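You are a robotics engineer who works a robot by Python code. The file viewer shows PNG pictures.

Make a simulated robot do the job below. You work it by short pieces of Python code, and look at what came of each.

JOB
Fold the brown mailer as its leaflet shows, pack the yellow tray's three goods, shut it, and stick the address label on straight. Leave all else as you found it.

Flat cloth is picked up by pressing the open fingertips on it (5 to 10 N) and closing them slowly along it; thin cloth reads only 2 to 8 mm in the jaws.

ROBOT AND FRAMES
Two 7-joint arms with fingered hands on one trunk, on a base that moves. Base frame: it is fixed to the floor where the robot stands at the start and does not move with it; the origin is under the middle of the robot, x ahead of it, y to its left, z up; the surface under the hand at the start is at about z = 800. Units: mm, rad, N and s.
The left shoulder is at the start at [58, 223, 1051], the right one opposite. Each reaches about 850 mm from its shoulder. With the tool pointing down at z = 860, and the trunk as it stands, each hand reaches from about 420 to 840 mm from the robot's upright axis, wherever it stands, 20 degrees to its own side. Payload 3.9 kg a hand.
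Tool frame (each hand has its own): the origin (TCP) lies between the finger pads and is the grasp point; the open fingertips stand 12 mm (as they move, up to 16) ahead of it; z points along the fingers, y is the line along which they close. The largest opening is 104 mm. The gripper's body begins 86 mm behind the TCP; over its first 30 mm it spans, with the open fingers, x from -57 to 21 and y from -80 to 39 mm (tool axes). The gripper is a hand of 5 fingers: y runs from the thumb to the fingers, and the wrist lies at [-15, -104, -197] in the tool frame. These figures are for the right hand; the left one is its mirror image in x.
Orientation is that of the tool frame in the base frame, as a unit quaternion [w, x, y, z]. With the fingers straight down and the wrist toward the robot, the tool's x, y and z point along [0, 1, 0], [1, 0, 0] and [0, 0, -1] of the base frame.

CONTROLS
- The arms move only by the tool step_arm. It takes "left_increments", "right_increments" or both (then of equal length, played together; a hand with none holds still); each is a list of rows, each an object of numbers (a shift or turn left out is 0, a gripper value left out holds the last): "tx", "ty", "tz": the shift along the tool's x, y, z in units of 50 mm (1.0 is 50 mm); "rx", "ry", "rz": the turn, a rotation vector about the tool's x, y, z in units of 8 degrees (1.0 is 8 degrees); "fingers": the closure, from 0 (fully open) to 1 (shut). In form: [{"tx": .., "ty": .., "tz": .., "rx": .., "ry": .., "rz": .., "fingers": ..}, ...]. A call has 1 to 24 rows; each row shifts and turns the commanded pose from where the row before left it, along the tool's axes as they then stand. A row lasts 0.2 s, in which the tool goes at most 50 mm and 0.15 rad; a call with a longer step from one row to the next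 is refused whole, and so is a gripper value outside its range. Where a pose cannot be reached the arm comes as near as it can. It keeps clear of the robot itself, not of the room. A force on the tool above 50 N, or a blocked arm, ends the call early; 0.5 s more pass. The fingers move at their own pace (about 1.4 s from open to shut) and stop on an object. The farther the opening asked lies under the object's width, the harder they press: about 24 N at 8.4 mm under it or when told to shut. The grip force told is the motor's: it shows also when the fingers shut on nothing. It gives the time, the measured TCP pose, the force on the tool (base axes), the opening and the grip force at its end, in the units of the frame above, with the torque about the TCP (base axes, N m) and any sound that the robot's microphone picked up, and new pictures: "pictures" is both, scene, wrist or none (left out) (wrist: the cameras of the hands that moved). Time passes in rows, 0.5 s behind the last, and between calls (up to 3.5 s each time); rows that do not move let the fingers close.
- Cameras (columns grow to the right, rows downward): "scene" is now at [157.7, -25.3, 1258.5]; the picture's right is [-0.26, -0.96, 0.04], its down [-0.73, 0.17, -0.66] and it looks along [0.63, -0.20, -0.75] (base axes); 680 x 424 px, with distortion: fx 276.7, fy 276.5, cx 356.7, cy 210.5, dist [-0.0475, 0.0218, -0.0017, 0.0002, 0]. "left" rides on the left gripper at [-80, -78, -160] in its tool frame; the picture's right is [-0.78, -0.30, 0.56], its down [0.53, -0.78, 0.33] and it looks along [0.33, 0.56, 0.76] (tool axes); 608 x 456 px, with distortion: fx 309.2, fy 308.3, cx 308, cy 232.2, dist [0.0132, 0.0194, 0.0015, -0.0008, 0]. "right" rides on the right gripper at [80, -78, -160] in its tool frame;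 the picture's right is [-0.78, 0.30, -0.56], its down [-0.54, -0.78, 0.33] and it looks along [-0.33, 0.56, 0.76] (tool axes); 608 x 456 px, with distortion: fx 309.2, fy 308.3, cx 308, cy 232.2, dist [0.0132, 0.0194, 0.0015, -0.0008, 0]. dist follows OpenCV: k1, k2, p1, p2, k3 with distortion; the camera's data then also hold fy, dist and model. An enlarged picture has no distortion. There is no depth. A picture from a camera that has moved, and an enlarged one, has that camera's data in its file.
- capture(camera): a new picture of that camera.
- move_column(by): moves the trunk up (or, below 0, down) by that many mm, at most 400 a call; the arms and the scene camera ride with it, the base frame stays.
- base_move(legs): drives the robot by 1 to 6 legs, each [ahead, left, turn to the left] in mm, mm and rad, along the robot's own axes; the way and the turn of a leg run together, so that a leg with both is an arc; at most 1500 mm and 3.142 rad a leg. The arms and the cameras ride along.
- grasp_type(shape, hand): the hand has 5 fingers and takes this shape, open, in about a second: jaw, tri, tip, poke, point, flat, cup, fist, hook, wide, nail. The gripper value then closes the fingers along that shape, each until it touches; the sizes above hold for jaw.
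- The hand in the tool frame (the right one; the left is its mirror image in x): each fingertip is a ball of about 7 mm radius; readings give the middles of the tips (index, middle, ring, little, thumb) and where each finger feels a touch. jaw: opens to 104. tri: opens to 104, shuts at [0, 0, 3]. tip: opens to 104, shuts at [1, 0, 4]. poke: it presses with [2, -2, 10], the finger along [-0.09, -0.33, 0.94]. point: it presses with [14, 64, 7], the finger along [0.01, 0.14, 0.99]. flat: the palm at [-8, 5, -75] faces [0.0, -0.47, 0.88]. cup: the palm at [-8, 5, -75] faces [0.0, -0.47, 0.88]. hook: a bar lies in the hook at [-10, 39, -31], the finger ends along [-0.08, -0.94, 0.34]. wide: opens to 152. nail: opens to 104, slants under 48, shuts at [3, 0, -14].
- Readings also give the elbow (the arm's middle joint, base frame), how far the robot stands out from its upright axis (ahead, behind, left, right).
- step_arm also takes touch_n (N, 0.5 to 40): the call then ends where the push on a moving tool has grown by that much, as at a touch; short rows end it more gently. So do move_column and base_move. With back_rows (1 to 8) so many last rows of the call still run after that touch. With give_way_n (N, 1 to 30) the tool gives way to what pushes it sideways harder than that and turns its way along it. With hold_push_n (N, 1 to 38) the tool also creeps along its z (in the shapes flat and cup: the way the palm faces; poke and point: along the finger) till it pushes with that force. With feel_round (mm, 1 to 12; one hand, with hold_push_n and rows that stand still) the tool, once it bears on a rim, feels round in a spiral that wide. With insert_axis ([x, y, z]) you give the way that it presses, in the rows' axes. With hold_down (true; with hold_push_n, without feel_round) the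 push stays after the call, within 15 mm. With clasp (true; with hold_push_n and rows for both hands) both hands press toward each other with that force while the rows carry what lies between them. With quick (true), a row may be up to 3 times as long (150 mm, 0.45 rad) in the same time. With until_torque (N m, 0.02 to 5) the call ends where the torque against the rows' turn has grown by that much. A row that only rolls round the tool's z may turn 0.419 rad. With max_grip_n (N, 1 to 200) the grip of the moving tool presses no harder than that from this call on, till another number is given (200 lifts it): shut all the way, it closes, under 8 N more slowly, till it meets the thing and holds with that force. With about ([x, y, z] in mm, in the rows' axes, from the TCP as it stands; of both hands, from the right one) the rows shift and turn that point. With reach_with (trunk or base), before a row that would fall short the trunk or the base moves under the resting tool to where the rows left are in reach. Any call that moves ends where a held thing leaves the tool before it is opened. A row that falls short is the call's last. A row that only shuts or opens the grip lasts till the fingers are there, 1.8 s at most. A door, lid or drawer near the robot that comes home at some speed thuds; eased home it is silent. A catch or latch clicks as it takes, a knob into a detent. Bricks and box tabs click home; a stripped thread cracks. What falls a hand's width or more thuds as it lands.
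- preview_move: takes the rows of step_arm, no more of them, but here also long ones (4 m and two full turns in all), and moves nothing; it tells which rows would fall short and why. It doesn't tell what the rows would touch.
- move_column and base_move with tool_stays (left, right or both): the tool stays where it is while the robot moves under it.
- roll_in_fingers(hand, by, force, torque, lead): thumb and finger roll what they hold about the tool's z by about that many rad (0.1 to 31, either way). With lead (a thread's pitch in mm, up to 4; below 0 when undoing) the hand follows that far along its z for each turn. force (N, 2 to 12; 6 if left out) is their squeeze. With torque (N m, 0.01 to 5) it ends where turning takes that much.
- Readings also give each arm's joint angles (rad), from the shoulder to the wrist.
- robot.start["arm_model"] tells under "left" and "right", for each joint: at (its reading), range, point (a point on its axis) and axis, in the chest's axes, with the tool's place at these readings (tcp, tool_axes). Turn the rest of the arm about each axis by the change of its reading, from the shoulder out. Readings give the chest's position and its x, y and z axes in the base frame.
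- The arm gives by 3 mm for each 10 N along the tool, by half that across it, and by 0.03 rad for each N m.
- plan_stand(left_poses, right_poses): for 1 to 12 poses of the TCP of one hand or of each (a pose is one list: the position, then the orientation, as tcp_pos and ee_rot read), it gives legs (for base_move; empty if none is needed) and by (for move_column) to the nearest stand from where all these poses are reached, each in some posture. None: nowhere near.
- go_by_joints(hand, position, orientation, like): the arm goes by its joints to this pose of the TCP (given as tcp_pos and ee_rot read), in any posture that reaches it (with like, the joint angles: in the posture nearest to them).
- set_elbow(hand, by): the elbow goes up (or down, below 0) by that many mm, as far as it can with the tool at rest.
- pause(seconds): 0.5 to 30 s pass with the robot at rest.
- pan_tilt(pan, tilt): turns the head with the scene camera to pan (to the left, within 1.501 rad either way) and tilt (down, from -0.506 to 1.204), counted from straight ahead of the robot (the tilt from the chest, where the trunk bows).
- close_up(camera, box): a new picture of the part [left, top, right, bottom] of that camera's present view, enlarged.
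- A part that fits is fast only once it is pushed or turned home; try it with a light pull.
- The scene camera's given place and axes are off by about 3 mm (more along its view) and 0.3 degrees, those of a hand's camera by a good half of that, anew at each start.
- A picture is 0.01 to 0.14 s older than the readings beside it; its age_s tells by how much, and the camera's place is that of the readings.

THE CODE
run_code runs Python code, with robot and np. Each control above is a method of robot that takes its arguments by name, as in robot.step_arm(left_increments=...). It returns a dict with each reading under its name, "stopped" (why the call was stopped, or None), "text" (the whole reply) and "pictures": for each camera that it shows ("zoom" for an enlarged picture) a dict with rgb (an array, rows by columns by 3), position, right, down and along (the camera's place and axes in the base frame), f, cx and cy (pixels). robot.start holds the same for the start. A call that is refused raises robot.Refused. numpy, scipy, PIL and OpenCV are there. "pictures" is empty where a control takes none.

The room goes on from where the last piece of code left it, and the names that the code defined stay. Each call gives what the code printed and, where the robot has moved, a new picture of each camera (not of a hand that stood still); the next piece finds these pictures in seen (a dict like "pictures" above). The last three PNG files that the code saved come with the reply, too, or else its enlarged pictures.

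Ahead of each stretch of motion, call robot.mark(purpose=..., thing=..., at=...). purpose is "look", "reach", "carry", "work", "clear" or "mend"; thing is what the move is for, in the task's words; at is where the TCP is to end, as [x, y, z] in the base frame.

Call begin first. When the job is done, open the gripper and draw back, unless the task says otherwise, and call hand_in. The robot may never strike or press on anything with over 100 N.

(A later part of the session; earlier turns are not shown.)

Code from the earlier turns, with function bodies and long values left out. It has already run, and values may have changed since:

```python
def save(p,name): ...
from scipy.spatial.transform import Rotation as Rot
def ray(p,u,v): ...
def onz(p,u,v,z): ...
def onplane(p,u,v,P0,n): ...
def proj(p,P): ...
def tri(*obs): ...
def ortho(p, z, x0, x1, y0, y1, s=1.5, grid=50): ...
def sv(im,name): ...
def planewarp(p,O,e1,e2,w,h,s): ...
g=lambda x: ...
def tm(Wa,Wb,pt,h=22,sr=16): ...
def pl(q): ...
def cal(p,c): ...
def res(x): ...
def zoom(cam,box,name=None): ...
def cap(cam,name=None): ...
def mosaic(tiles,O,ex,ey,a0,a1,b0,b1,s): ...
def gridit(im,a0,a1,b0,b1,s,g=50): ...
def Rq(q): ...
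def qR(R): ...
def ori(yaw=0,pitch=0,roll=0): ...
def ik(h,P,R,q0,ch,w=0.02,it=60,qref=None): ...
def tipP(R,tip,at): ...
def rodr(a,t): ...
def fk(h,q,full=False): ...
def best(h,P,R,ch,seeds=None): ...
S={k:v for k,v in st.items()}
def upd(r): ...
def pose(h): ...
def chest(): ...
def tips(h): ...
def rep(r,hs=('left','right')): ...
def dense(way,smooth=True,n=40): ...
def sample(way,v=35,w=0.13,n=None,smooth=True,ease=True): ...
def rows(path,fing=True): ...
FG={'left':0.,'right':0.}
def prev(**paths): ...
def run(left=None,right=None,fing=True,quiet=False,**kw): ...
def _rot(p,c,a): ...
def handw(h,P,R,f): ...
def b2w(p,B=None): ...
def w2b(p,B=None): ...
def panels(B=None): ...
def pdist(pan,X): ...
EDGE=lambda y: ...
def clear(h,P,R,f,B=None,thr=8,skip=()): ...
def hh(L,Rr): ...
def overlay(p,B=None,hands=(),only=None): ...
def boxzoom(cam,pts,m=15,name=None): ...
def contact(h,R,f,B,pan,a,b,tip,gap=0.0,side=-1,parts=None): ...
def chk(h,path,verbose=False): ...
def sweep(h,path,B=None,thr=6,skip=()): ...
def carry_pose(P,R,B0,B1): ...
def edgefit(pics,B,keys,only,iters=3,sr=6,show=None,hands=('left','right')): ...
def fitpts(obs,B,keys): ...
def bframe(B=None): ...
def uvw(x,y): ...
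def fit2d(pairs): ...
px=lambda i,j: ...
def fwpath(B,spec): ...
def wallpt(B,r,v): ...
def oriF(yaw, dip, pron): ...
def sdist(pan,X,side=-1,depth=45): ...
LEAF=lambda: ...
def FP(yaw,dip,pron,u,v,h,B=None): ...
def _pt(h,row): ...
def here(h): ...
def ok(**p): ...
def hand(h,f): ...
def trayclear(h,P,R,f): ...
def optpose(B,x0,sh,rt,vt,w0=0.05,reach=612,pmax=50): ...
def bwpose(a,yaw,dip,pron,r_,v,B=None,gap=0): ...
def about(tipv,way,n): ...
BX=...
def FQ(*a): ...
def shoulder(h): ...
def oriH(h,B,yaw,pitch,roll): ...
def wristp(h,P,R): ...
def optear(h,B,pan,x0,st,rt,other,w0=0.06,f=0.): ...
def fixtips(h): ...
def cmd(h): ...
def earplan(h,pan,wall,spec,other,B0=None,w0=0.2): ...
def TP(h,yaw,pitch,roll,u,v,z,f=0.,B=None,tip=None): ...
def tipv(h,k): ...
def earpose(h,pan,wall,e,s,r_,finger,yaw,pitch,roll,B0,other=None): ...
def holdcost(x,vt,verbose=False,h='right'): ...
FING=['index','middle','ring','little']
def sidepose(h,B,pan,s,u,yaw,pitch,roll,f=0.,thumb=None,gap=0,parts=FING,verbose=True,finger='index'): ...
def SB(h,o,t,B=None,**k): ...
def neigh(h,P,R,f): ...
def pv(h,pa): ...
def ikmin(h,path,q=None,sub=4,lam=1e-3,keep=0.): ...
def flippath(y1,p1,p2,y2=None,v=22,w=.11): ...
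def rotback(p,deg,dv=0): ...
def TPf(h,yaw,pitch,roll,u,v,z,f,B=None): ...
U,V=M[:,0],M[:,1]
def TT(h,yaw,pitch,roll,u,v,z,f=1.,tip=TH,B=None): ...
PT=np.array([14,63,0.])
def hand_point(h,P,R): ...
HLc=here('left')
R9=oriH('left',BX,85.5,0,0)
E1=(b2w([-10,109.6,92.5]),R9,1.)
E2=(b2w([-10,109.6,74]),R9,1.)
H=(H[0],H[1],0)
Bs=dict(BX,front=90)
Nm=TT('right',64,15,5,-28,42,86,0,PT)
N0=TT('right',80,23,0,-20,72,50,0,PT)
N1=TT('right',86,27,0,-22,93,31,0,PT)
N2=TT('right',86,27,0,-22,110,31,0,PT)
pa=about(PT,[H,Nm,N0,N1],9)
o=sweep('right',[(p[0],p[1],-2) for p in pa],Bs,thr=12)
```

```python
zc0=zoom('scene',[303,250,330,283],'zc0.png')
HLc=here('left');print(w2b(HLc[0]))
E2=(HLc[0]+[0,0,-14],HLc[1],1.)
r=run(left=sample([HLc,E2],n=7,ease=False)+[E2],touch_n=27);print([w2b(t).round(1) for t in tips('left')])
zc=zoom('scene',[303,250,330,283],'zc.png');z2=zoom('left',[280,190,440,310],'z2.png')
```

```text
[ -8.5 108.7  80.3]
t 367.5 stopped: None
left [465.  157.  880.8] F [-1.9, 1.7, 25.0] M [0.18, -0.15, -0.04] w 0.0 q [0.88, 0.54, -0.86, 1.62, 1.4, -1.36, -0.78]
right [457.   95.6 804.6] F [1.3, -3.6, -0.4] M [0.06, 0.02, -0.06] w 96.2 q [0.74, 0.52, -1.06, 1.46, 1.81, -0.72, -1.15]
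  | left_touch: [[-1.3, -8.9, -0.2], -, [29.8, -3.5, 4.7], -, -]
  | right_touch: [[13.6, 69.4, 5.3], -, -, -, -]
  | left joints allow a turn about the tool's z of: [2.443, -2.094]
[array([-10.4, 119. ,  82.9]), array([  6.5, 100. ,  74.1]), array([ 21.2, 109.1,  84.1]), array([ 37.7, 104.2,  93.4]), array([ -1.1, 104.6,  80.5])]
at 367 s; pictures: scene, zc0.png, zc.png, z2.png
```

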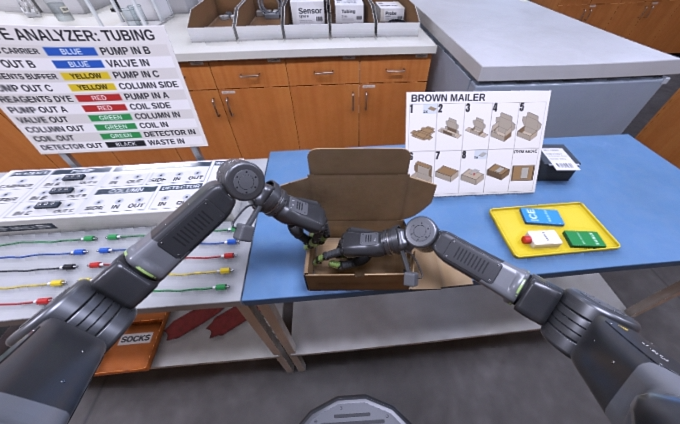

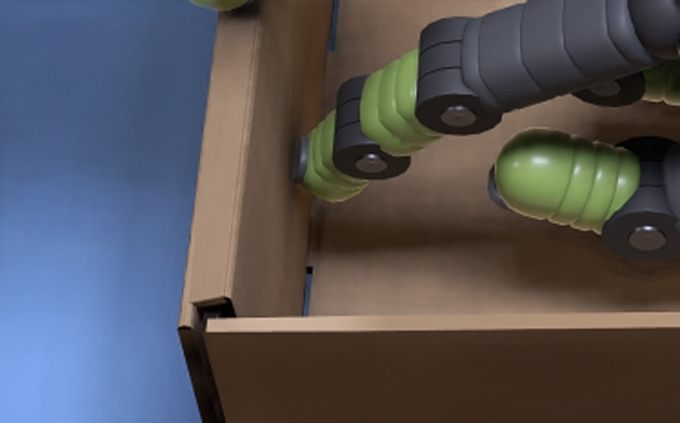

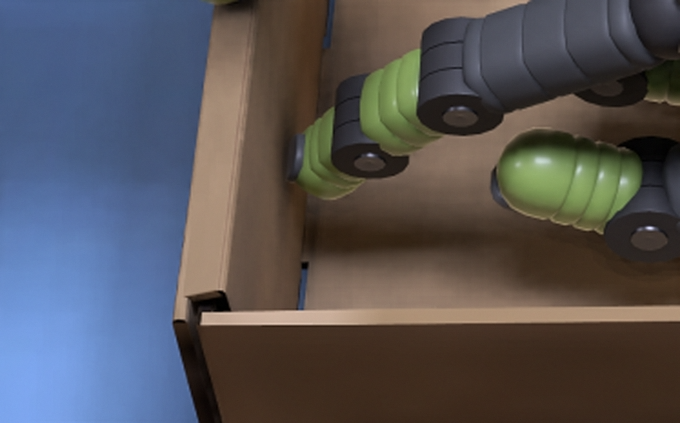

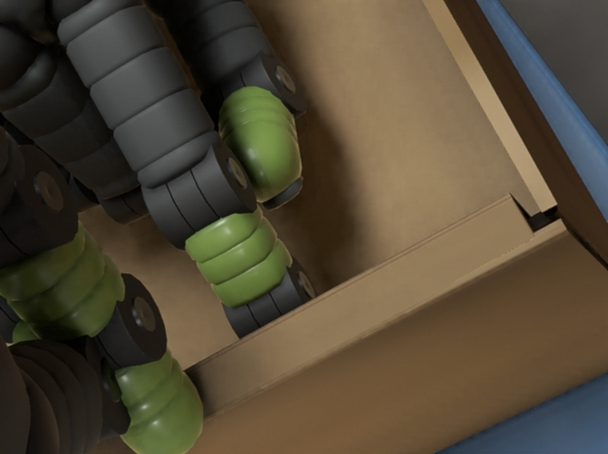

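```python
print([k for k in S if 'left_' in k or 'right_' in k])
HLc=here('left');H=here('right');H=(H[0],H[1],0);print(w2b(H[0]+H[1]@PT))
RL=oriH('left',BX,85,13,0)
MT=np.array([9.7,105.3,-19.7])
Ef=(b2w([10,92,125])-RL@MT,RL,1.);print(w2b(Ef[0]))
way=[HLc,(b2w([-6,112,112]),HLc[1],1.),Ef]
pl_=sample(way,v=22,w=.1);n=len(pl_)-1
pr=sample([H,(H[0]-V*6,H[1],0)],n=2,ease=False);pr+=[pr[-1]]*(n-2)
print(n,clear('left',Ef[0],Ef[1],-1,Bs,thr=15),clear('left',Ef[0],Ef[1],0,Bs,thr=15),hh((Ef[0],Ef[1],-1),(pr[-1][0],pr[-1][1],-2)),neigh('left',Ef[0],Ef[1],0));sweep('left',pl_[2:],Bs,thr=10);ok(left=pl_)
```

```text
['left_tcp_pos', 'left_ee_rot', 'left_contact_force', 'left_moment', 'left_grip_width', 'left_finger_force', 'left_shape', 'left_fingertips', 'left_joint angles', 'left_elbow', 'right_tcp_pos', 'right_ee_rot', 'right_contact_force', 'right_moment', 'right_grip_width', 'right_finger_force', 'right_shape', 'right_fingertips', 'right_joint angles', 'right_elbow', 'left_touch', 'right_touch', 'left_mean force', 'right_mean force', 'left_still pressing with', 'right_still pressing with']
[-22.  104.1  31.4]
[ -8.2 189.   82.1]
8 {'dl': (9.9, 'little')} {} (54, 'middle', 'index') (69, 'thumb')
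left near {'ol': (9.9, 'thumb', 0), 'sl': (8.7, 'middle', 0), 'il': (8.7, 'middle', 0)}
at 367 s; pictures: scene
```

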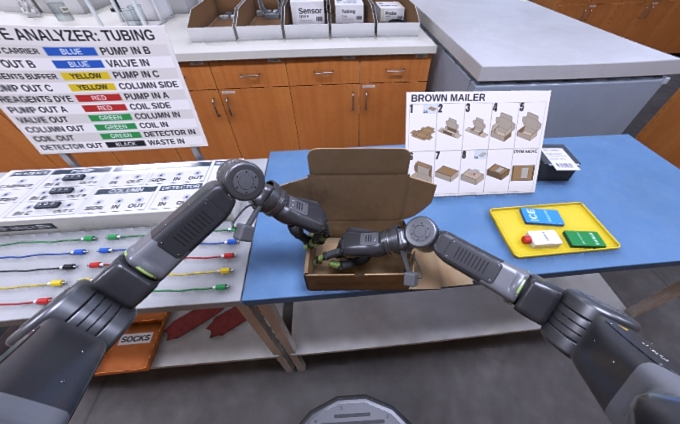

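```python
Ef=(b2w([4,92,130])-RL@MT,RL,1.)
pl_=sample([HLc,(b2w([-6,114,110]),HLc[1],1.),Ef],v=22,w=.1);n=len(pl_)-1
pr=sample([H,(H[0]-V*6,H[1],0)],n=2,ease=False);pr+=[pr[-1]]*(n-2)
robot.mark(purpose='mend',thing='top of the left side wall (tabs into slots)',at=(Ef[0]-[0,0,50]).round().tolist())
r=run(left=pl_,right=pr,fing=False,quiet=True);print(r['stopped'])
r=upd(robot.grasp_type(shape='flat',hand='left'));FG['left']=0.
r=upd(robot.pause(seconds=0.8));rep(r);print([w2b(t).round(1) for t in tips('left')])
z2=cap('left','z2.png');zc=zoom('scene',[280,205,370,300],'zc.png')
```

```text
None
t 372.0 stopped: None
left [464.  239.9 888.1] F [-0.2, 0.0, 0.2] M [-0.03, 0.02, -0.01] w 0.0 q [0.74, 0.71, -0.64, 1.57, 1.7, -1.35, -1.07]
right [454.2  90.3 803.3] F [-0.8, 0.1, -0.3] M [0.03, 0.0, -0.01] w 96.2 q [0.72, 0.53, -1.06, 1.48, 1.82, -0.73, -1.15]
  | left_mean force: [0.08, 0.16, -0.34]
  | right_mean force: [-0.04, -0.06, 0.03]
[array([-16.3, 101.1, 133.8]), array([  8.1,  90.9, 130.9]), array([ 29.1, 103.1, 130.9]), array([ 49.2, 128.8, 140.1]), array([-47.5, 142.1, 146.1])]
at 372 s; pictures: scene, right, left, z2.png, zc.png
```

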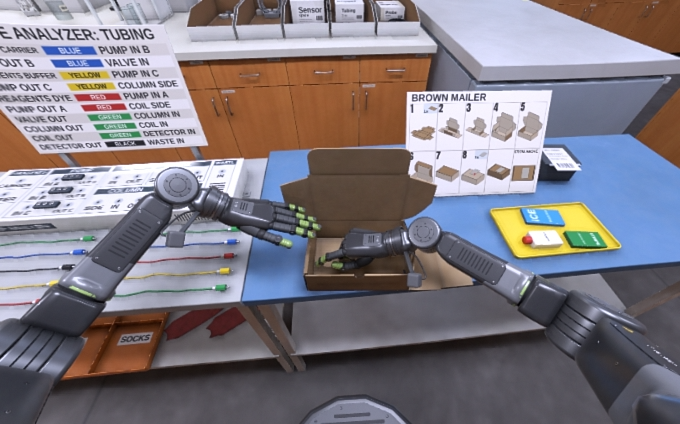

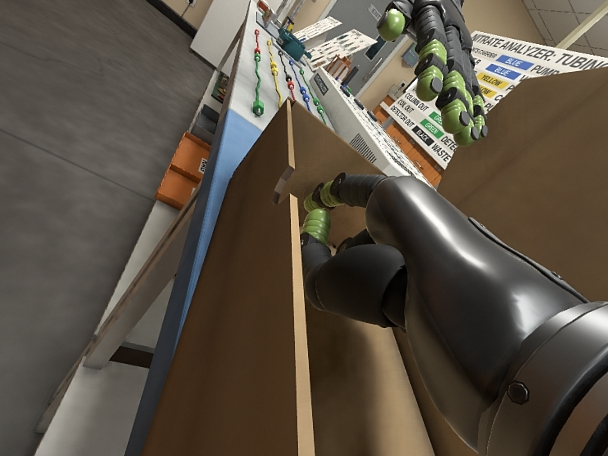

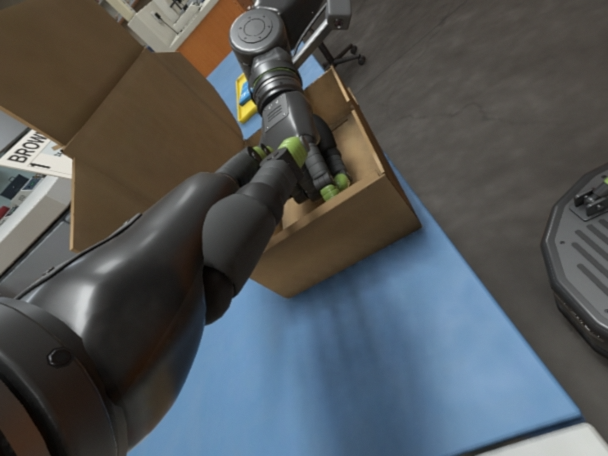

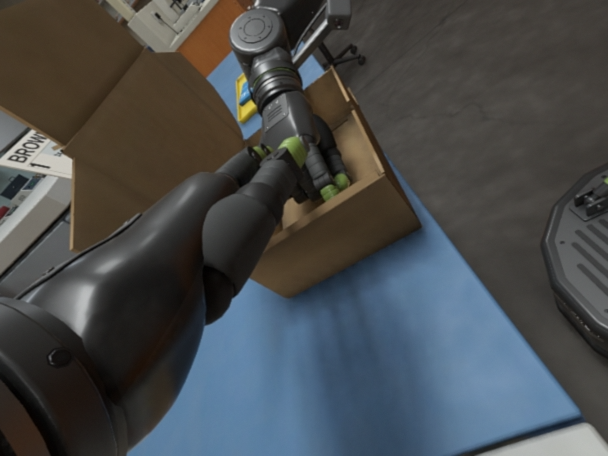

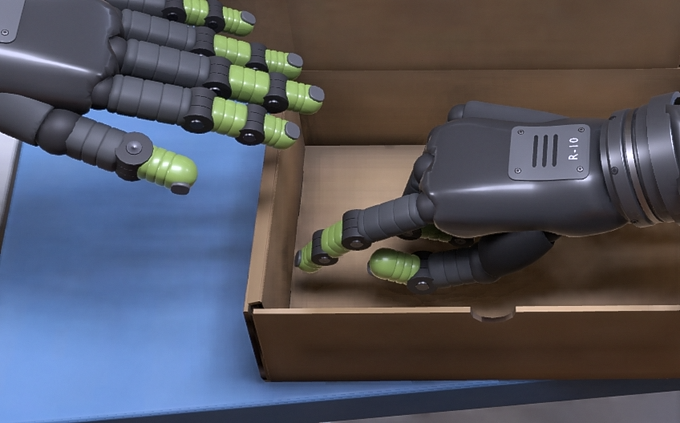

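```python
HLc=here('left');HLc=(HLc[0],HLc[1],0)
E1=(b2w([4,82,84])-RL@MT,RL,0);E2=(b2w([4,82,52])-RL@MT,RL,0)
pa=sample([HLc,E1],v=20,w=.1)
print(hh((E1[0]-[0,0,12],RL,-1),(*pose('right')[:2],-2)),neigh('left',E2[0],RL,-1),clear('left',E1[0]-[0,0,12],RL,-1,Bs,thr=15))
if ok(left=pa+[E2]):
    robot.mark(purpose='work',thing='top of the left side wall (tabs into slots)',at=(E1[0]-[0,0,12]).round().tolist())
    r=run(left=pa,fing=False,quiet=True)
    r=run(left=sample([E1,E2],n=10,ease=False)+[E2],fing=False,touch_n=30);print([w2b(t).round(1) for t in tips('left')])
    zc=zoom('scene',[300,240,340,288],'zc.png');zb=zoom('right',[275,90,435,210],'zb.png')
```

```text
(7, 'index', 'index') (89, 'wrist') {'ebl': (2.4, 'little'), 'efl': (10.8, 'index'), 'ol': (-2.5, 'little'), 'sl': (-2.5, 'little'), 'il': (-0.7, 'ring')}
t 376.1 stopped: None
left [462.8 227.7 819.1] F [-0.3, 1.4, 15.7] M [-1.06, -0.39, 0.12] w 0.0 q [0.63, 0.65, -0.65, 1.46, 1.67, -1.25, -1.24]
right [452.9  92.1 804.7] F [0.2, -0.2, 0.4] M [-0.03, 0.0, 0.0] w 96.2 q [0.73, 0.53, -1.06, 1.48, 1.82, -0.73, -1.15]
  | left_touch: [[-12.1, 77.3, -39.1], [11.4, 78.5, -37.9], [32.9, 79.9, -36.8], [55.4, 78.0, -37.5], -]
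  | left joints allow a turn about the tool's z of: [2.094, -2.618]
  | heard: click, click
[array([-16.8,  88.5,  69.5]), array([ 6.8, 81.1, 66.1]), array([28. , 91.6, 72.1]), array([ 48. , 116.4,  80.9]), array([-48.7, 131.6,  77.9])]
at 376 s; pictures: scene, left, zc.png, zb.png
```

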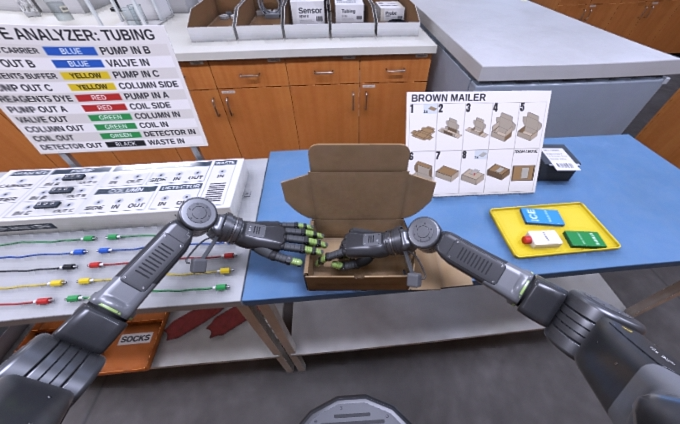

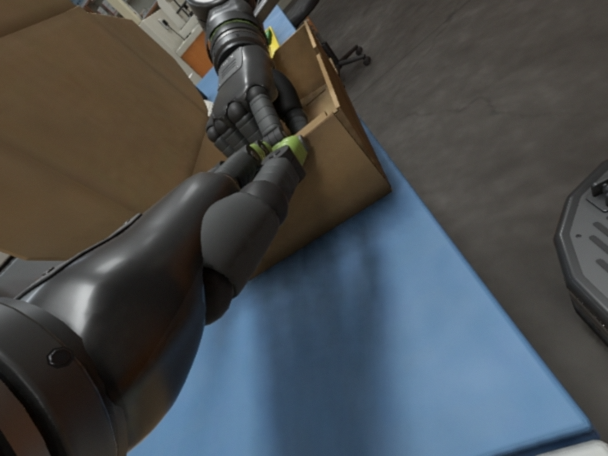

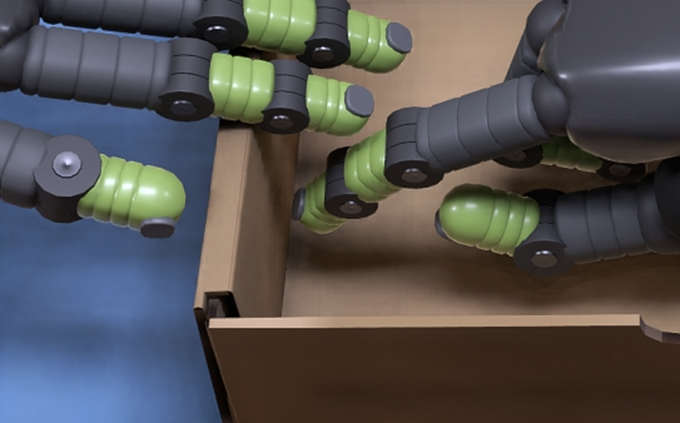

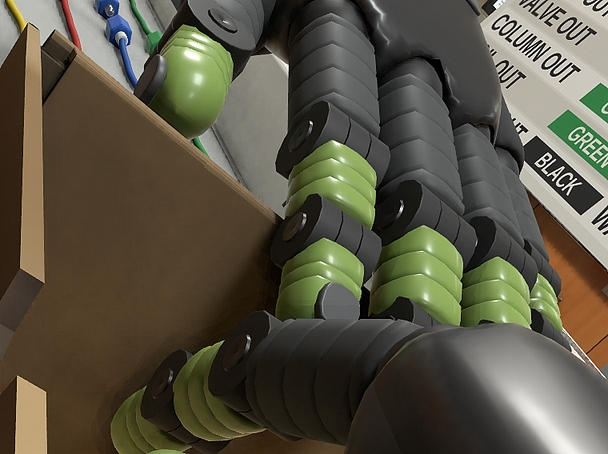

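```python
z0=zoom('scene',[275,135,485,300],'z0.png')
BX.update(front=88,ol=90,sl=90,il=90)
sv(overlay(z0,dict(BX,c=Bs['c'],th=Bs['th'])),'z0o.png')
```

```text
at 376 s; pictures: z0.png, z0o.png
```

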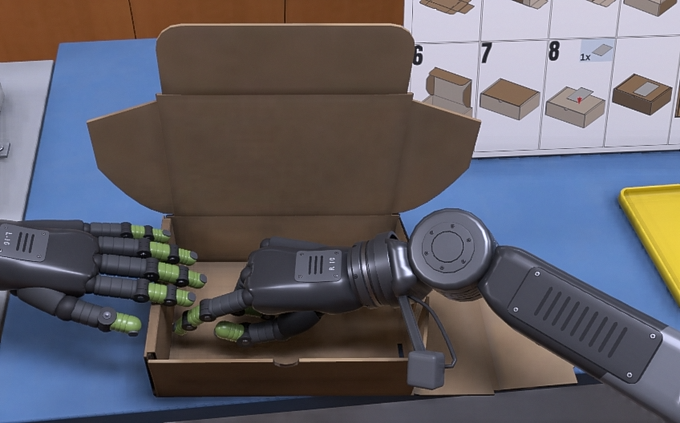

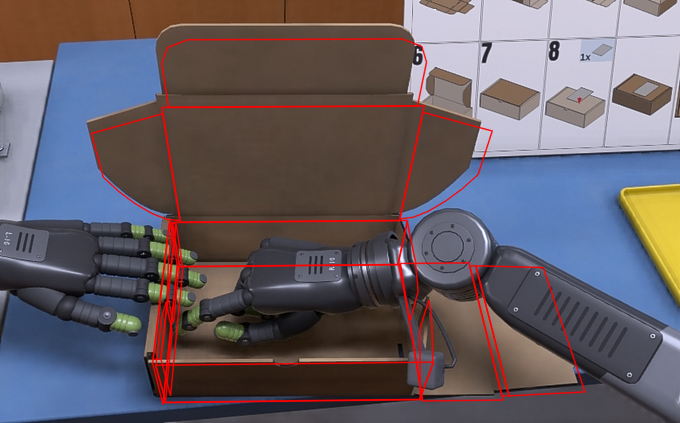

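```python
obs=[(z0,'lid',150,107.5,0,157,94),(z0,'dl',63,-121,0,87,122),(z0,'dr',63,121,0,480,121),(z0,'back',73,115.5,0,164,215),(z0,'back',73,-115.5,0,400,213),(z0,'front',72.5,-115.5,0,150,360),(z0,'front',0,-115.5,-1.3,159,396),(z0,'orr',73.5,-78,1.5,494,391),(z0,'ir',71,-71,1.5,577,382),(z0,'floor',-24,-111.7,1.5,400,344)]
B7=fitpts(obs,dict(BX),['x','y','th','front','back'])
BX.update(B7);O,M=bframe(BX);U,V=M[:,0],M[:,1]
for v in(0,-175,-260): p=b2w([-78,v,0]);print(v,p.round(1),'overhang',round(EDGE(p[1])-p[0],1))
BR=dict(BX,c=BX['c']-U[:2]*14)
for yaw in(10,20,30,40):
  for u in(-66,-74,-82):
    p=sidepose('right',SB('right',0,0,BR),'orr',50,u,yaw,58,0,verbose=False)
    X,r,nm=handw('right',*p);Xb=np.array([w2b(x,BR) for x in X]);m=np.isin(nm,FING)&(Xb[:,2]+r>-3)
    q,ep,er,mg,el=ik('right',p[0],p[1],np.array([-.3,.2,-.4,1.7,2.5,-.7,-2.3]),chest(),it=40)
    print(yaw,u,w2b(p[0],BR).round(),clear('right',*p,BR,thr=9),q.round(2).tolist())
```

```text
{'x': np.float64(469.9), 'y': np.float64(51.2), 'th': np.float64(-2.0), 'front': np.float64(86.7), 'back': np.float64(88.4)} res mm [-1.2  0.9 -0.6  0.1  0.8 -1.5  2.1 -0.1 -0.4 -0.3 -1.1 -0.1  0.4  0.9  0.7  0.8 -0.7  1.6  0.1 -2.7]
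0 [391.9  53.9 800.5] overhang -1.5
-175 [ 385.8 -121.   800.5] overhang 12.1
-260 [ 382.8 -205.9  800.5] overhang 18.7
10 -66 [ -98. -180.  -74.] {'orr': (0.0, 'middle'), 'sr': (3.0, 'middle'), 'ir': (3.8, 'ring'), 'table': (2.3, 'middle')} [-0.44, -0.26, 0.38, 1.64, 2.22, -0.78, -2.39]
10 -74 [-106. -180.  -68.] {'orr': (0.0, 'middle'), 'sr': (3.2, 'ring'), 'ir': (2.0, 'ring')} [-0.47, -0.26, 0.37, 1.67, 2.23, -0.77, -2.38]
10 -82 [-114. -180.  -59.] {'orr': (0.0, 'middle'), 'sr': (2.3, 'ring'), 'ir': (1.5, 'ring')} [-0.51, -0.26, 0.36, 1.72, 2.23, -0.76, -2.37]
20 -66 [ -96. -185.  -77.] {'orr': (0.0, 'middle'), 'sr': (2.5, 'middle'), 'ir': (3.4, 'ring'), 'table': (-2.0, 'ring')} [-0.39, -0.16, 0.41, 1.58, 2.11, -0.9, -2.22]
20 -74 [-104. -185.  -71.] {'orr': (0.0, 'middle'), 'sr': (3.0, 'middle'), 'ir': (1.6, 'ring'), 'table': (5.4, 'ring')} [-0.42, -0.16, 0.4, 1.62, 2.12, -0.9, -2.21]
20 -82 [-112. -185.  -63.] {'orr': (0.1, 'middle'), 'sr': (1.2, 'ring'), 'ir': (0.0, 'ring')} [-0.46, -0.16, 0.39, 1.67, 2.13, -0.89, -2.2]
30 -66 [ -92. -190.  -79.] {'orr': (0.0, 'middle'), 'sr': (0.8, 'middle'), 'ir': (0.9, 'middle'), 'table': (-6.4, 'ring')} [-0.33, -0.05, 0.42, 1.51, 2.04, -1.05, -2.1]
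30 -74 [-100. -190.  -74.] {'orr': (0.0, 'middle'), 'sr': (2.5, 'middle'), 'ir': (0.8, 'ring'), 'table': (-0.5, 'ring')} [-0.36, -0.06, 0.42, 1.54, 2.05, -1.04, -2.09]
30 -82 [-108. -190.  -68.] {'orr': (1.0, 'middle'), 'sr': (2.2, 'ring'), 'ir': (0.0, 'ring'), 'table': (7.5, 'ring')} [-0.39, -0.06, 0.42, 1.58, 2.05, -1.04, -2.08]
40 -66 [ -88. -194.  -81.] {'orr': (2.0, 'middle'), 'sr': (0.0, 'middle'), 'ir': (0.0, 'middle'), 'table': (-7.3, 'ring')} [-0.25, 0.05, 0.41, 1.41, 2.01, -1.19, -2.03]
40 -74 [ -96. -194.  -78.] {'orr': (1.4, 'middle'), 'sr': (2.0, 'middle'), 'ir': (0.0, 'ring'), 'table': (-3.7, 'ring')} [-0.27, 0.05, 0.42, 1.44, 2.02, -1.19, -2.03]
40 -82 [-104. -194.  -73.] {'orr': (1.7, 'middle'), 'sr': (4.3, 'middle'), 'ir': (0.0, 'ring'), 'table': (2.2, 'ring')} [-0.3, 0.05, 0.42, 1.47, 2.02, -1.19, -2.02]
at 376 s; pictures: none, as the robot has not moved
```

```python
HLc=here('left');HLc=(HLc[0],HLc[1],0);H=here('right');H=(H[0],H[1],0)
def FL(yaw,pitch,u,v,z,B=None): R=oriH('left',B or BX,yaw,pitch,0);return (b2w([u,v,z],B)-R@MT,R,0)
LW=[HLc,FL(85,13,0,82,92),FL(85,4,0,62,98),FL(85,-12,0,20,60),FL(85,-17,0,2,17)]
RW=[H,TT('right',86,25,0,-26,62,52,0,PT),TT('right',75,22,0,-35,-10,120,0,PT),TT('right',45,32,0,-90,-110,125,0,PT),TT('right',25,48,0,-150,-165,50,0,PT)]
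n=17
pl_=about(MT,LW,n-3);pl_=pl_[:3]+[pl_[3]]*4+pl_[4:];pr=about(PT,RW,n)
print(len(pl_),len(pr),min(hh((a[0],a[1],-1),(b[0],b[1],-2)) for a,b in list(zip(pl_,pr))[1:]))
sweep('left',[(a[0],a[1],-1) for a in pl_[3:]],BX,thr=12);sweep('right',[(a[0],a[1],-2) for a in pr[1:]],BX,thr=12)
for p in(pl_,pr): print(max(np.linalg.norm(b[0]-a[0]) for a,b in zip(p[:-1],p[1:])).round(),max(Rot.from_matrix(a[1].T@b[1]).magnitude() for a,b in zip(p[:-1],p[1:])).round(3))
ok(left=pl_,right=pr);chk('left',pl_);chk('right',pr)
```

```text
18 18 (13, 'index', 'index')
left near {'floor': (7.7, 'middle', 14), 'table': (10.2, 'middle', 14)}
right near {}
Traceback (most recent call last):
  File "code181", line 9, in <module>
    for p in(pl_,pr): print(max(np.linalg.norm(b[0]-a[0]) for a,b in zip(p[:-1],p[1:])).round(),max(Rot.from_matrix(a[1].T@b[1]).magnitude() for a,b in zip(p[:-1],p[1:])).round(3))
                                                                                                ^^^^^^^^^^^^^^^^^^^^^^^^^^^^^^^^^^^^^^^^^^^^^^^^^^^^^^^^^^^^^^^^^^^^^^^^^^^^^^^^
AttributeError: 'float' object has no attribute 'round'
at 376 s; pictures: scene
```

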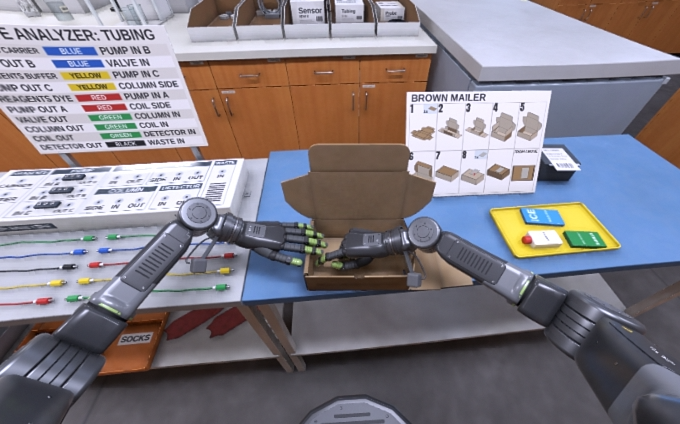

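```python
def steps(p): return round(float(max(np.linalg.norm(b[0]-a[0]) for a,b in zip(p[:-1],p[1:])))),round(float(max(Rot.from_matrix(a[1].T@b[1]).magnitude() for a,b in zip(p[:-1],p[1:]))),3)
print(steps(pl_),steps(pr));ok(left=pl_,right=pr)
BR=dict(BX,c=BX['c']-U[:2]*18,front=88,back=89)
def rplan(B,y0,verbose=False):
    A=[sidepose('right',SB('right',o,0,B),'orr',s,u,yaw,pitch,0,verbose=verbose) for (o,s,u,yaw,pitch) in [(0,50,-70,y0,56),(15,52,-70,y0,55),(35,55,-60,y0,52),(60,58,-42,y0+3,47),(80,62,-28,y0+6,42),(90,68,-20,y0+8,38)]]
    C=[sidepose('right',SB('right',90,t,B),'ir',s,u,y,p,0,f=f,verbose=verbose) for (t,s,u,y,p,f) in [(0,40,-18,y0+12,32,0),(20,52,-18,y0+16,29,0),(45,54,-18,y0+22,25,0),(70,55,-18,y0+28,20,0),(100,55,-18,62,11,.05),(115,56,-18,72,4,.05),(130,57,-17,82,-2,.15),(145,56,-17,88,-4,.33)]]
    return A,C
for y0 in(10,20,30):
    A,C=rplan(BR,y0)
    pre=[(b2w(w2b(A[0][0],BR)+[-45,0,45],BR),A[0][1],0),(b2w(w2b(A[0][0],BR)+[-25,0,-5],BR),A[0][1],0)]
    t=pv('right',[H,pr[4],pr[8],pr[12],pr[17]]+pre+A+C);print(y0,t.split('\n')[0][:200])
```

```text
(15, 0.054) (26, 0.091)
10 every row is in reach
20 every row is in reach
30 every row is in reach
at 376 s; pictures: scene
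```

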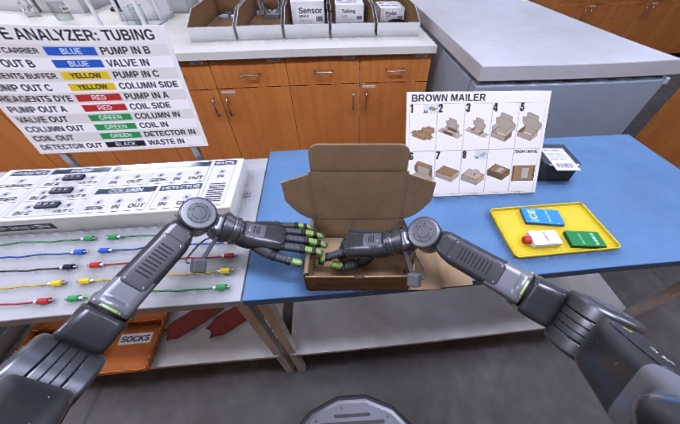

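```python
robot.mark(purpose='reach',thing='floor and right side wall of the brown mailer',at=pr[-1][0].round().tolist())
r=run(left=pl_,right=pr,fing=False,quiet=True);print(r['stopped'])
if not r['stopped']:
    a=LW[-1];b=FL(85,-17,0,2,-2)
    r=run(left=sample([a,b],n=5,ease=False),fing=False,touch_n=7)
    print([w2b(t).round(1) for t in tips('left')])
    z0=zoom('scene',[275,195,485,320],'z0.png');sv(overlay(z0,BX),'z0o.png')
```

```text
None
t 382.8 stopped: stopped in row 5 (left hand): the force on the tool changed by as much as was asked; the commanded pose now lies on the row's line, as far along as the tool got
left [455.3 159.  818.7] F [0.5, 0.6, 4.2] M [-0.38, -0.01, 0.01] w 0.0 q [0.91, 0.44, -1.02, 1.55, 1.16, -1.43, -0.64]
right [ 279.7 -138.2  804.4] F [-0.6, -0.9, 0.1] M [0.01, -0.03, 0.01] w 96.2 q [-0.84, 0.54, -0.02, 2.11, 0.02, 0.31, 0.3]
  | left_touch: [-, [10.2, 108.3, -15.2], -, -, -]
  | left joints allow a turn about the tool's z of: [2.443, -2.269]
  | stopped in row 5 (left hand): the force on the tool changed by as much as was asked; the commanded pose now lies on the row's line, as far along as the tool got
[array([-21.7,  11.8,  11.6]), array([1.6, 0.7, 7.5]), array([22.2, 13.4, 11.3]), array([41.9, 33.7, 28.3]), array([-51.9,  36.7,  47.5])]
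at 383 s; pictures: scene, right, left, z0.png, z0o.png
```

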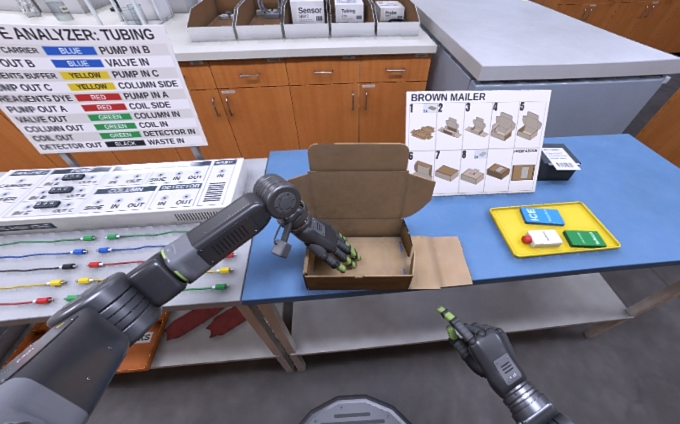

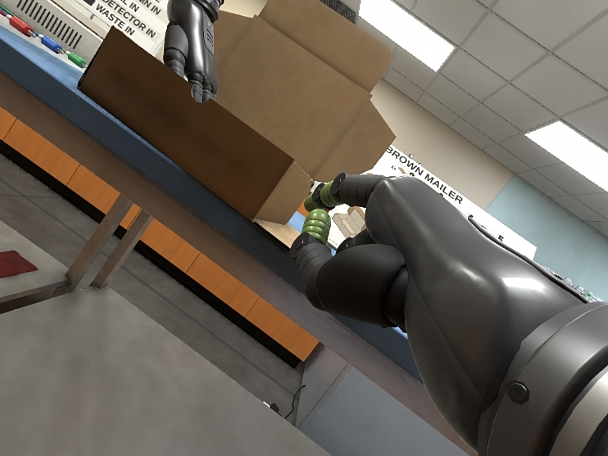

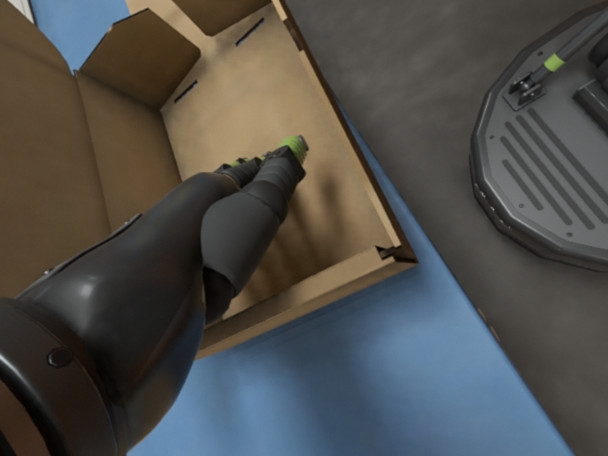

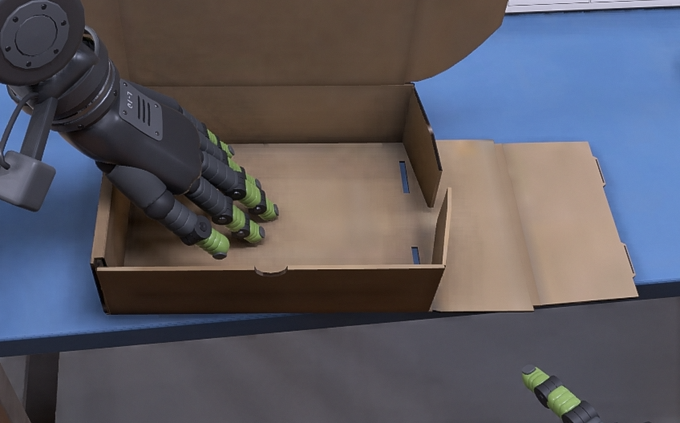

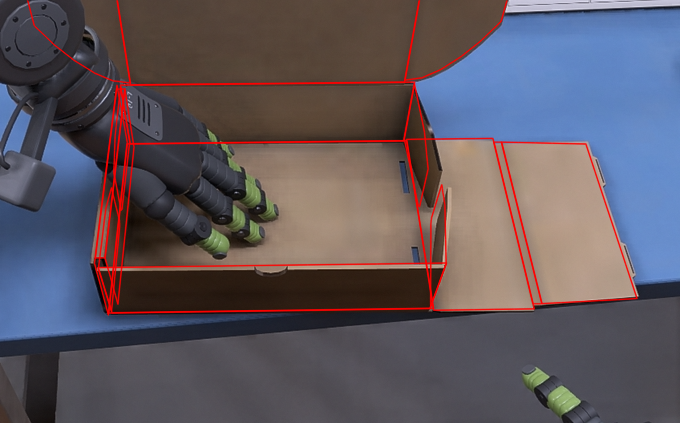

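```python
r=upd(robot.grasp_type(shape='jaw',hand='right'));FG['right']=0.
HLc=here('left');HLc=(HLc[0],HLc[1],0);H=here('right')
A,C=rplan(BR,18)
pre=(A[0][0]-U*28+[0,0,-10],A[0][1],0)
pr=sample([H,pre],n=7);pl_=sample([HLc,(HLc[0]-U*21+[0,0,-2],HLc[1],0)],n=7)
print(steps(pr));sweep('right',pr,BR,thr=15)
print(pv('right',[H,pre]+A+C).split('\n')[0])
if ok(left=pl_,right=pr):
    robot.mark(purpose='work',thing='brown mailer (draw it to the table edge)',at=pl_[-1][0].round().tolist())
    r=run(left=pl_,right=pr,fing=False);print([w2b(t).round(1) for t in tips('left')])
    z0=zoom('scene',[275,195,485,320],'z0.png');sv(overlay(z0,BR),'z0o.png')
```

```text
(16, 0.031)
right near {}
every row is in reach
t 385.9 stopped: None
left [436.  158.3 817.4] F [1.7, -0.3, 6.1] M [-0.59, -0.1, 0.22] w 0.0 q [0.87, 0.47, -1.03, 1.65, 1.13, -1.43, -0.58]
right [ 315.3 -127.3  717.2] F [0.7, -0.9, 0.2] M [0.02, -0.01, 0.01] w 103.6 q [-0.58, 0.29, -0.11, 1.65, -0.01, 0.63, 0.19]
  | left_touch: [-, [10.3, 108.2, -15.7], -, -, -]
  | left joints allow a turn about the tool's z of: [2.618, -1.92]
  | right joints allow a turn about the tool's z of: [0.873, -1.745]
[array([-40.1,   9.6,  11.3]), array([-17.5,   0.1,   7.4]), array([ 2.6, 11.5, 11.8]), array([23.9, 31. , 29.2]), array([-71.2,  35.3,  45.9])]
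at 386 s; pictures: scene, right, left, z0.png, z0o.png
```

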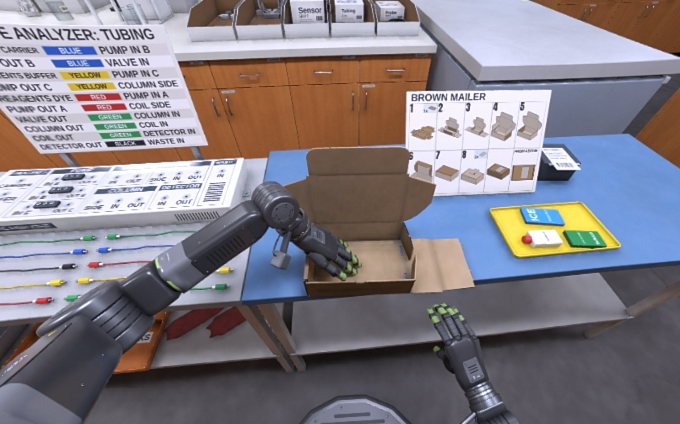

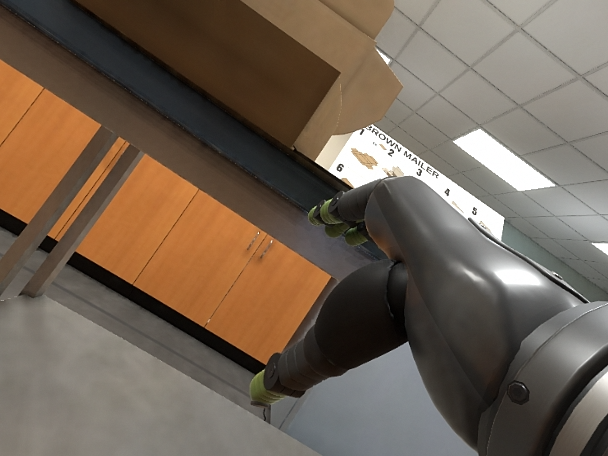

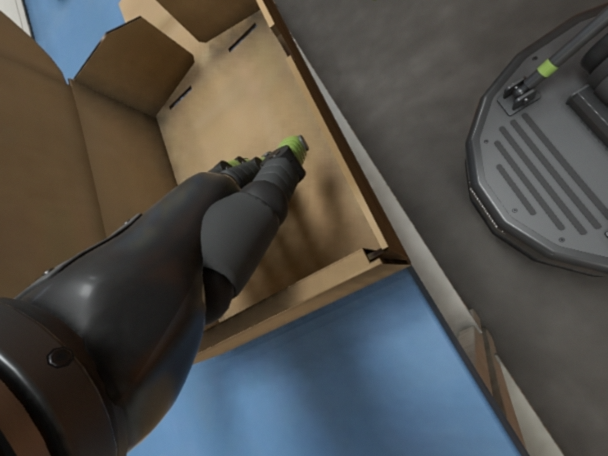

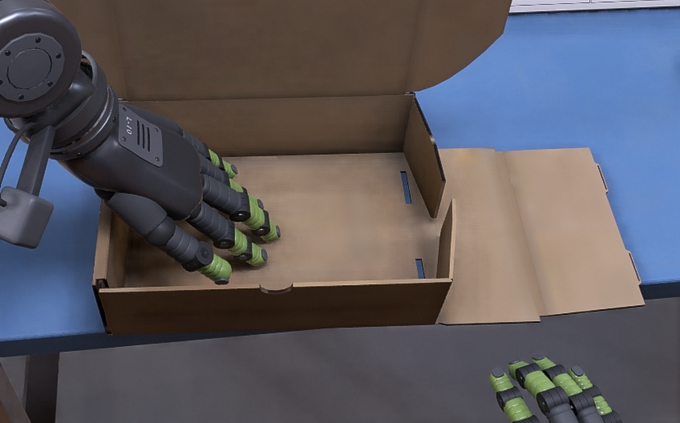

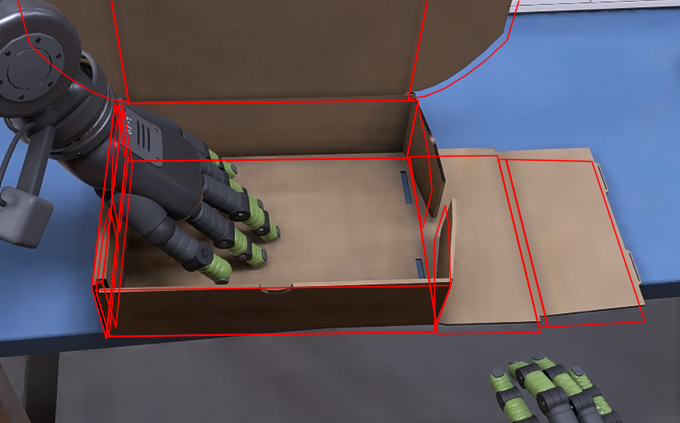

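```python
obs=[(z0,'back',73,115.5,0,117,99),(z0,'back',73,-115.5,0,414,94),(z0,'front',72.5,-115.5,0,100,291),(z0,'front',72.5,115.5,0,450,281),(z0,'front',0,-115.5,-1.3,111,333),(z0,'orr',73.5,-78,1.5,540,320),(z0,'ir',71,-71,2.5,645,305),(z0,'ir',71,71,2.5,589,148),(z0,'orr',73.5,78,1.5,496,149),(z0,'floor',-24,-111.7,1.5,419,259),(z0,'floor',24,-111.7,1.5,408,203),(z0,'floor',56,-111.7,1.5,403.5,171)]
B7=fitpts(obs,dict(BX),['x','y','th','front','back'])
BX.update(B7);O,M=bframe(BX);U,V=M[:,0],M[:,1]
for v in(0,-175,-260): p=b2w([-78,v,0]);print(v,p.round(1),'overhang',round(EDGE(p[1])-p[0],1))
for yaw in(4,10,16):
  for u in(-70,-74,-78):
    p=sidepose('right',SB('right',0,0,BX),'orr',46,u,yaw,56,0,verbose=False)
    print(yaw,u,w2b(p[0]).round(),w2b(p[0]+p[1]@tipv('right','middle')).round(),clear('right',*p,BX,thr=9))
```

```text
{'x': np.float64(456.6), 'y': np.float64(51.2), 'th': np.float64(-1.0), 'front': np.float64(85.3), 'back': np.float64(88.6)} res mm [ 0.2  0.6  1.1 -0.8 -1.3 -0.1  1.5 -0.3  0.8  0.7  0.1  0.3 -0.9  1.8 -0.5  1.8 -1.4 -2.2 -0.5 -1.6  0.9  0.3 -0.  -0.6]
0 [378.6  52.6 800.5] overhang 11.8
-175 [ 375.4 -122.4  800.5] overhang 22.5
-260 [ 373.9 -207.3  800.5] overhang 27.6
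4 -70 [-105. -172.  -69.] [ -68. -181.  -22.] {'orr': (0.0, 'middle'), 'sr': (3.4, 'ring'), 'ir': (3.4, 'ring'), 'table': (4.3, 'middle')}
4 -74 [-109. -172.  -65.] [ -72. -181.  -19.] {'orr': (0.0, 'middle'), 'sr': (3.1, 'ring'), 'ir': (3.1, 'ring'), 'table': (8.3, 'middle')}
4 -78 [-113. -172.  -61.] [ -76. -181.  -14.] {'orr': (0.0, 'middle'), 'sr': (3.2, 'ring'), 'ir': (3.2, 'ring')}
10 -70 [-104. -176.  -71.] [ -66. -181.  -24.] {'orr': (0.0, 'middle'), 'sr': (3.2, 'ring'), 'ir': (3.0, 'ring'), 'table': (2.2, 'middle')}
10 -74 [-108. -176.  -67.] [ -70. -181.  -21.] {'orr': (0.0, 'middle'), 'sr': (2.2, 'ring'), 'ir': (2.1, 'ring'), 'table': (6.2, 'middle')}
10 -78 [-112. -176.  -64.] [ -74. -181.  -17.] {'orr': (0.0, 'middle'), 'sr': (2.3, 'ring'), 'ir': (2.2, 'ring')}
16 -70 [-102. -180.  -73.] [ -65. -180.  -26.] {'orr': (0.0, 'middle'), 'sr': (3.5, 'ring'), 'ir': (2.8, 'ring'), 'table': (-0.6, 'ring')}
16 -74 [-106. -180.  -69.] [ -69. -180.  -22.] {'orr': (0.0, 'middle'), 'sr': (2.1, 'ring'), 'ir': (1.7, 'ring'), 'table': (3.4, 'ring')}
16 -78 [-110. -180.  -65.] [ -73. -180.  -19.] {'orr': (0.0, 'middle'), 'sr': (0.8, 'ring'), 'ir': (0.7, 'ring'), 'table': (7.4, 'ring')}
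at 386 s; pictures: none, as the robot has not moved
```

```python
HLc=here('left');HLc=(HLc[0],HLc[1],0)
robot.mark(purpose='work',thing='floor of the brown mailer (hold it down)',at=pose('left')[0].round().tolist())
r=run(left=sample([HLc,(HLc[0]+U*2.5-V*1+[0,0,-15],HLc[1],0)],n=5,ease=False),fing=False,touch_n=15);print([w2b(t).round(1) for t in tips('left')])
BW=dict(BX)
A=[sidepose('right',SB('right',o,0,BW),'orr',s,u,yaw,pitch,0) for (o,s,u,yaw,pitch) in [(0,46,-73.5,8,56),(14,48,-72.5,8,56),(28,52,-66,10,55),(45,56,-54,14,52),(62,58,-41,19,48),(80,62,-28,24,42),(90,68,-20,28,37)]]
C=[sidepose('right',SB('right',90,t,BW),'ir',s,u,y,p,0,f=f) for (t,s,u,y,p,f) in [(0,42,-18,33,31,0),(20,53,-18,37,28,0),(45,55,-18,42,24,0),(70,55,-18,50,19,0),(100,55,-18,62,11,.05),(115,56,-18,72,4,.05),(130,57,-17,82,-2,.15),(145,56,-17,88,-4,.33)]]
H=here('right');pre=(A[0][0]+[0,0,-7],A[0][1],0)
pa=sample([H,pre]+A,v=16,w=.1);print(len(pa));sweep('right',pa,BW,thr=8,skip=('orr','sr','ir'))
print(pv('right',(pa+[C[1],C[3],C[5],C[7]])[:25]).split('\n')[0],min(hh((*pose('left')[:2],-1),p) for p in C))
```

```text
t 387.5 stopped: stopped in row 5 (left hand): the force on the tool changed by as much as was asked; the commanded pose now lies on the row's line, as far along as the tool got
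left [438.3 155.7 815.4] F [-0.4, 1.1, 5.3] M [-0.51, -0.08, -0.05] w 0.0 q [0.85, 0.49, -1.0, 1.64, 1.16, -1.38, -0.62]
right [ 314.1 -128.1  717.4] F [0.7, 0.1, -0.4] M [0.03, 0.0, 0.0] w 103.6 q [-0.58, 0.29, -0.11, 1.65, -0.01, 0.62, 0.19]
  | left_touch: [-, [9.8, 103.3, -12.2], -, -, -]
  | left joints allow a turn about the tool's z of: [2.618, -2.269]
  | stopped in row 5 (left hand): the force on the tool changed by as much as was asked; the commanded pose now lies on the row's line, as far along as the tool got
[array([-25.1,   9.1,  14.6]), array([-3.9,  1.2,  8. ]), array([17.9,  8.8, 15.8]), array([38.4, 29.8, 32.2]), array([-55.8,  36.1,  47.5])]
[0, 0, 0] middle idx [ -73.5 -164.   -19.9] thumb [-139.4 -179.3 -118. ] {'orr': (0.0, 'middle'), 'sr': (2.4, 'ring'), 'ir': (2.4, 'ring')}
[14, 0, 0] middle idx [ -72.5 -168.6   -3.6] thumb [-138.4 -183.9 -101.7] {'orr': (0.0, 'middle'), 'sr': (3.4, 'middle')}
[28, 0, 0] index idx [ -66.  -171.6   10.9] thumb [-133.  -189.5  -86. ] {'orr': (0.0, 'index'), 'sr': (2.2, 'middle'), 'ir': (2.3, 'middle')}
[45, 0, 0] index idx [ -54.  -169.8   28.4] thumb [-124.4 -193.5  -64.7] {'orr': (0.0, 'index'), 'sr': (1.6, 'index')}
[62, 0, 0] index idx [ -41.  -156.    46.5] thumb [-115.  -187.8  -41.3] {'orr': (0.6, 'index'), 'sr': (0.0, 'index'), 'ir': (0.0, 'index')}
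[80, 0, 0] index idx [ -28.  -137.5   60.5] thumb [-107.  -179.2  -18.4] {'orr': (0.0, 'index'), 'sr': (1.2, 'index'), 'ir': (2.7, 'index')}
[90, 0, 0] index idx [ -20.  -127.2   69. ] thumb [-101.6 -177.4   -1.8] {'efr': (-3.7, 'index'), 'orr': (0.0, 'index'), 'sr': (2.1, 'index'), 'ir': (3.3, 'index')}
[90, 0, 0] index idx [ -18.  -127.5  123. ] thumb [-100.7 -188.3   62.6] {'ir': (0.0, 'index')}
[90, 12, 8] index idx [ -18.  -107.6  134. ] thumb [ -98.7 -175.9   79. ] {'ir': (0.0, 'index')}
[90, 27, 18] index idx [-18.  -82.5 125.5] thumb [ -95.1 -159.9   78. ] {'ir': (0.0, 'index')}
[90, 42, 28] index idx [-18.  -64.7 105.7] thumb [ -85.9 -155.    67.9] {'ir': (0.0, 'index')}
[90, 60, 40] middle idx [-18.  -56.4  78.4] thumb [ -65.2 -158.    57.6] {'ir': (0.0, 'middle')}
[90, 69, 46] middle idx [-18.  -56.5  63.2] thumb [ -47.4 -166.4   56.3] {'ir': (0.0, 'middle')}
[90, 78, 52] middle idx [-17.  -61.3  47.1] thumb [ -25.4 -164.5   51.7] {'ir': (0.0, 'middle')}
[90, 87, 58] middle idx [-17.  -71.9  34.2] thumb [ -13.9 -156.5   41.1] {'ir': (0.0, 'middle')}
13
right near {'table': (4.9, 'middle', 5), 'efr': (-3.7, 'index', 12)}
every row is in reach (55, 'middle', 'index')
at 387 s; pictures: scene, left
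```

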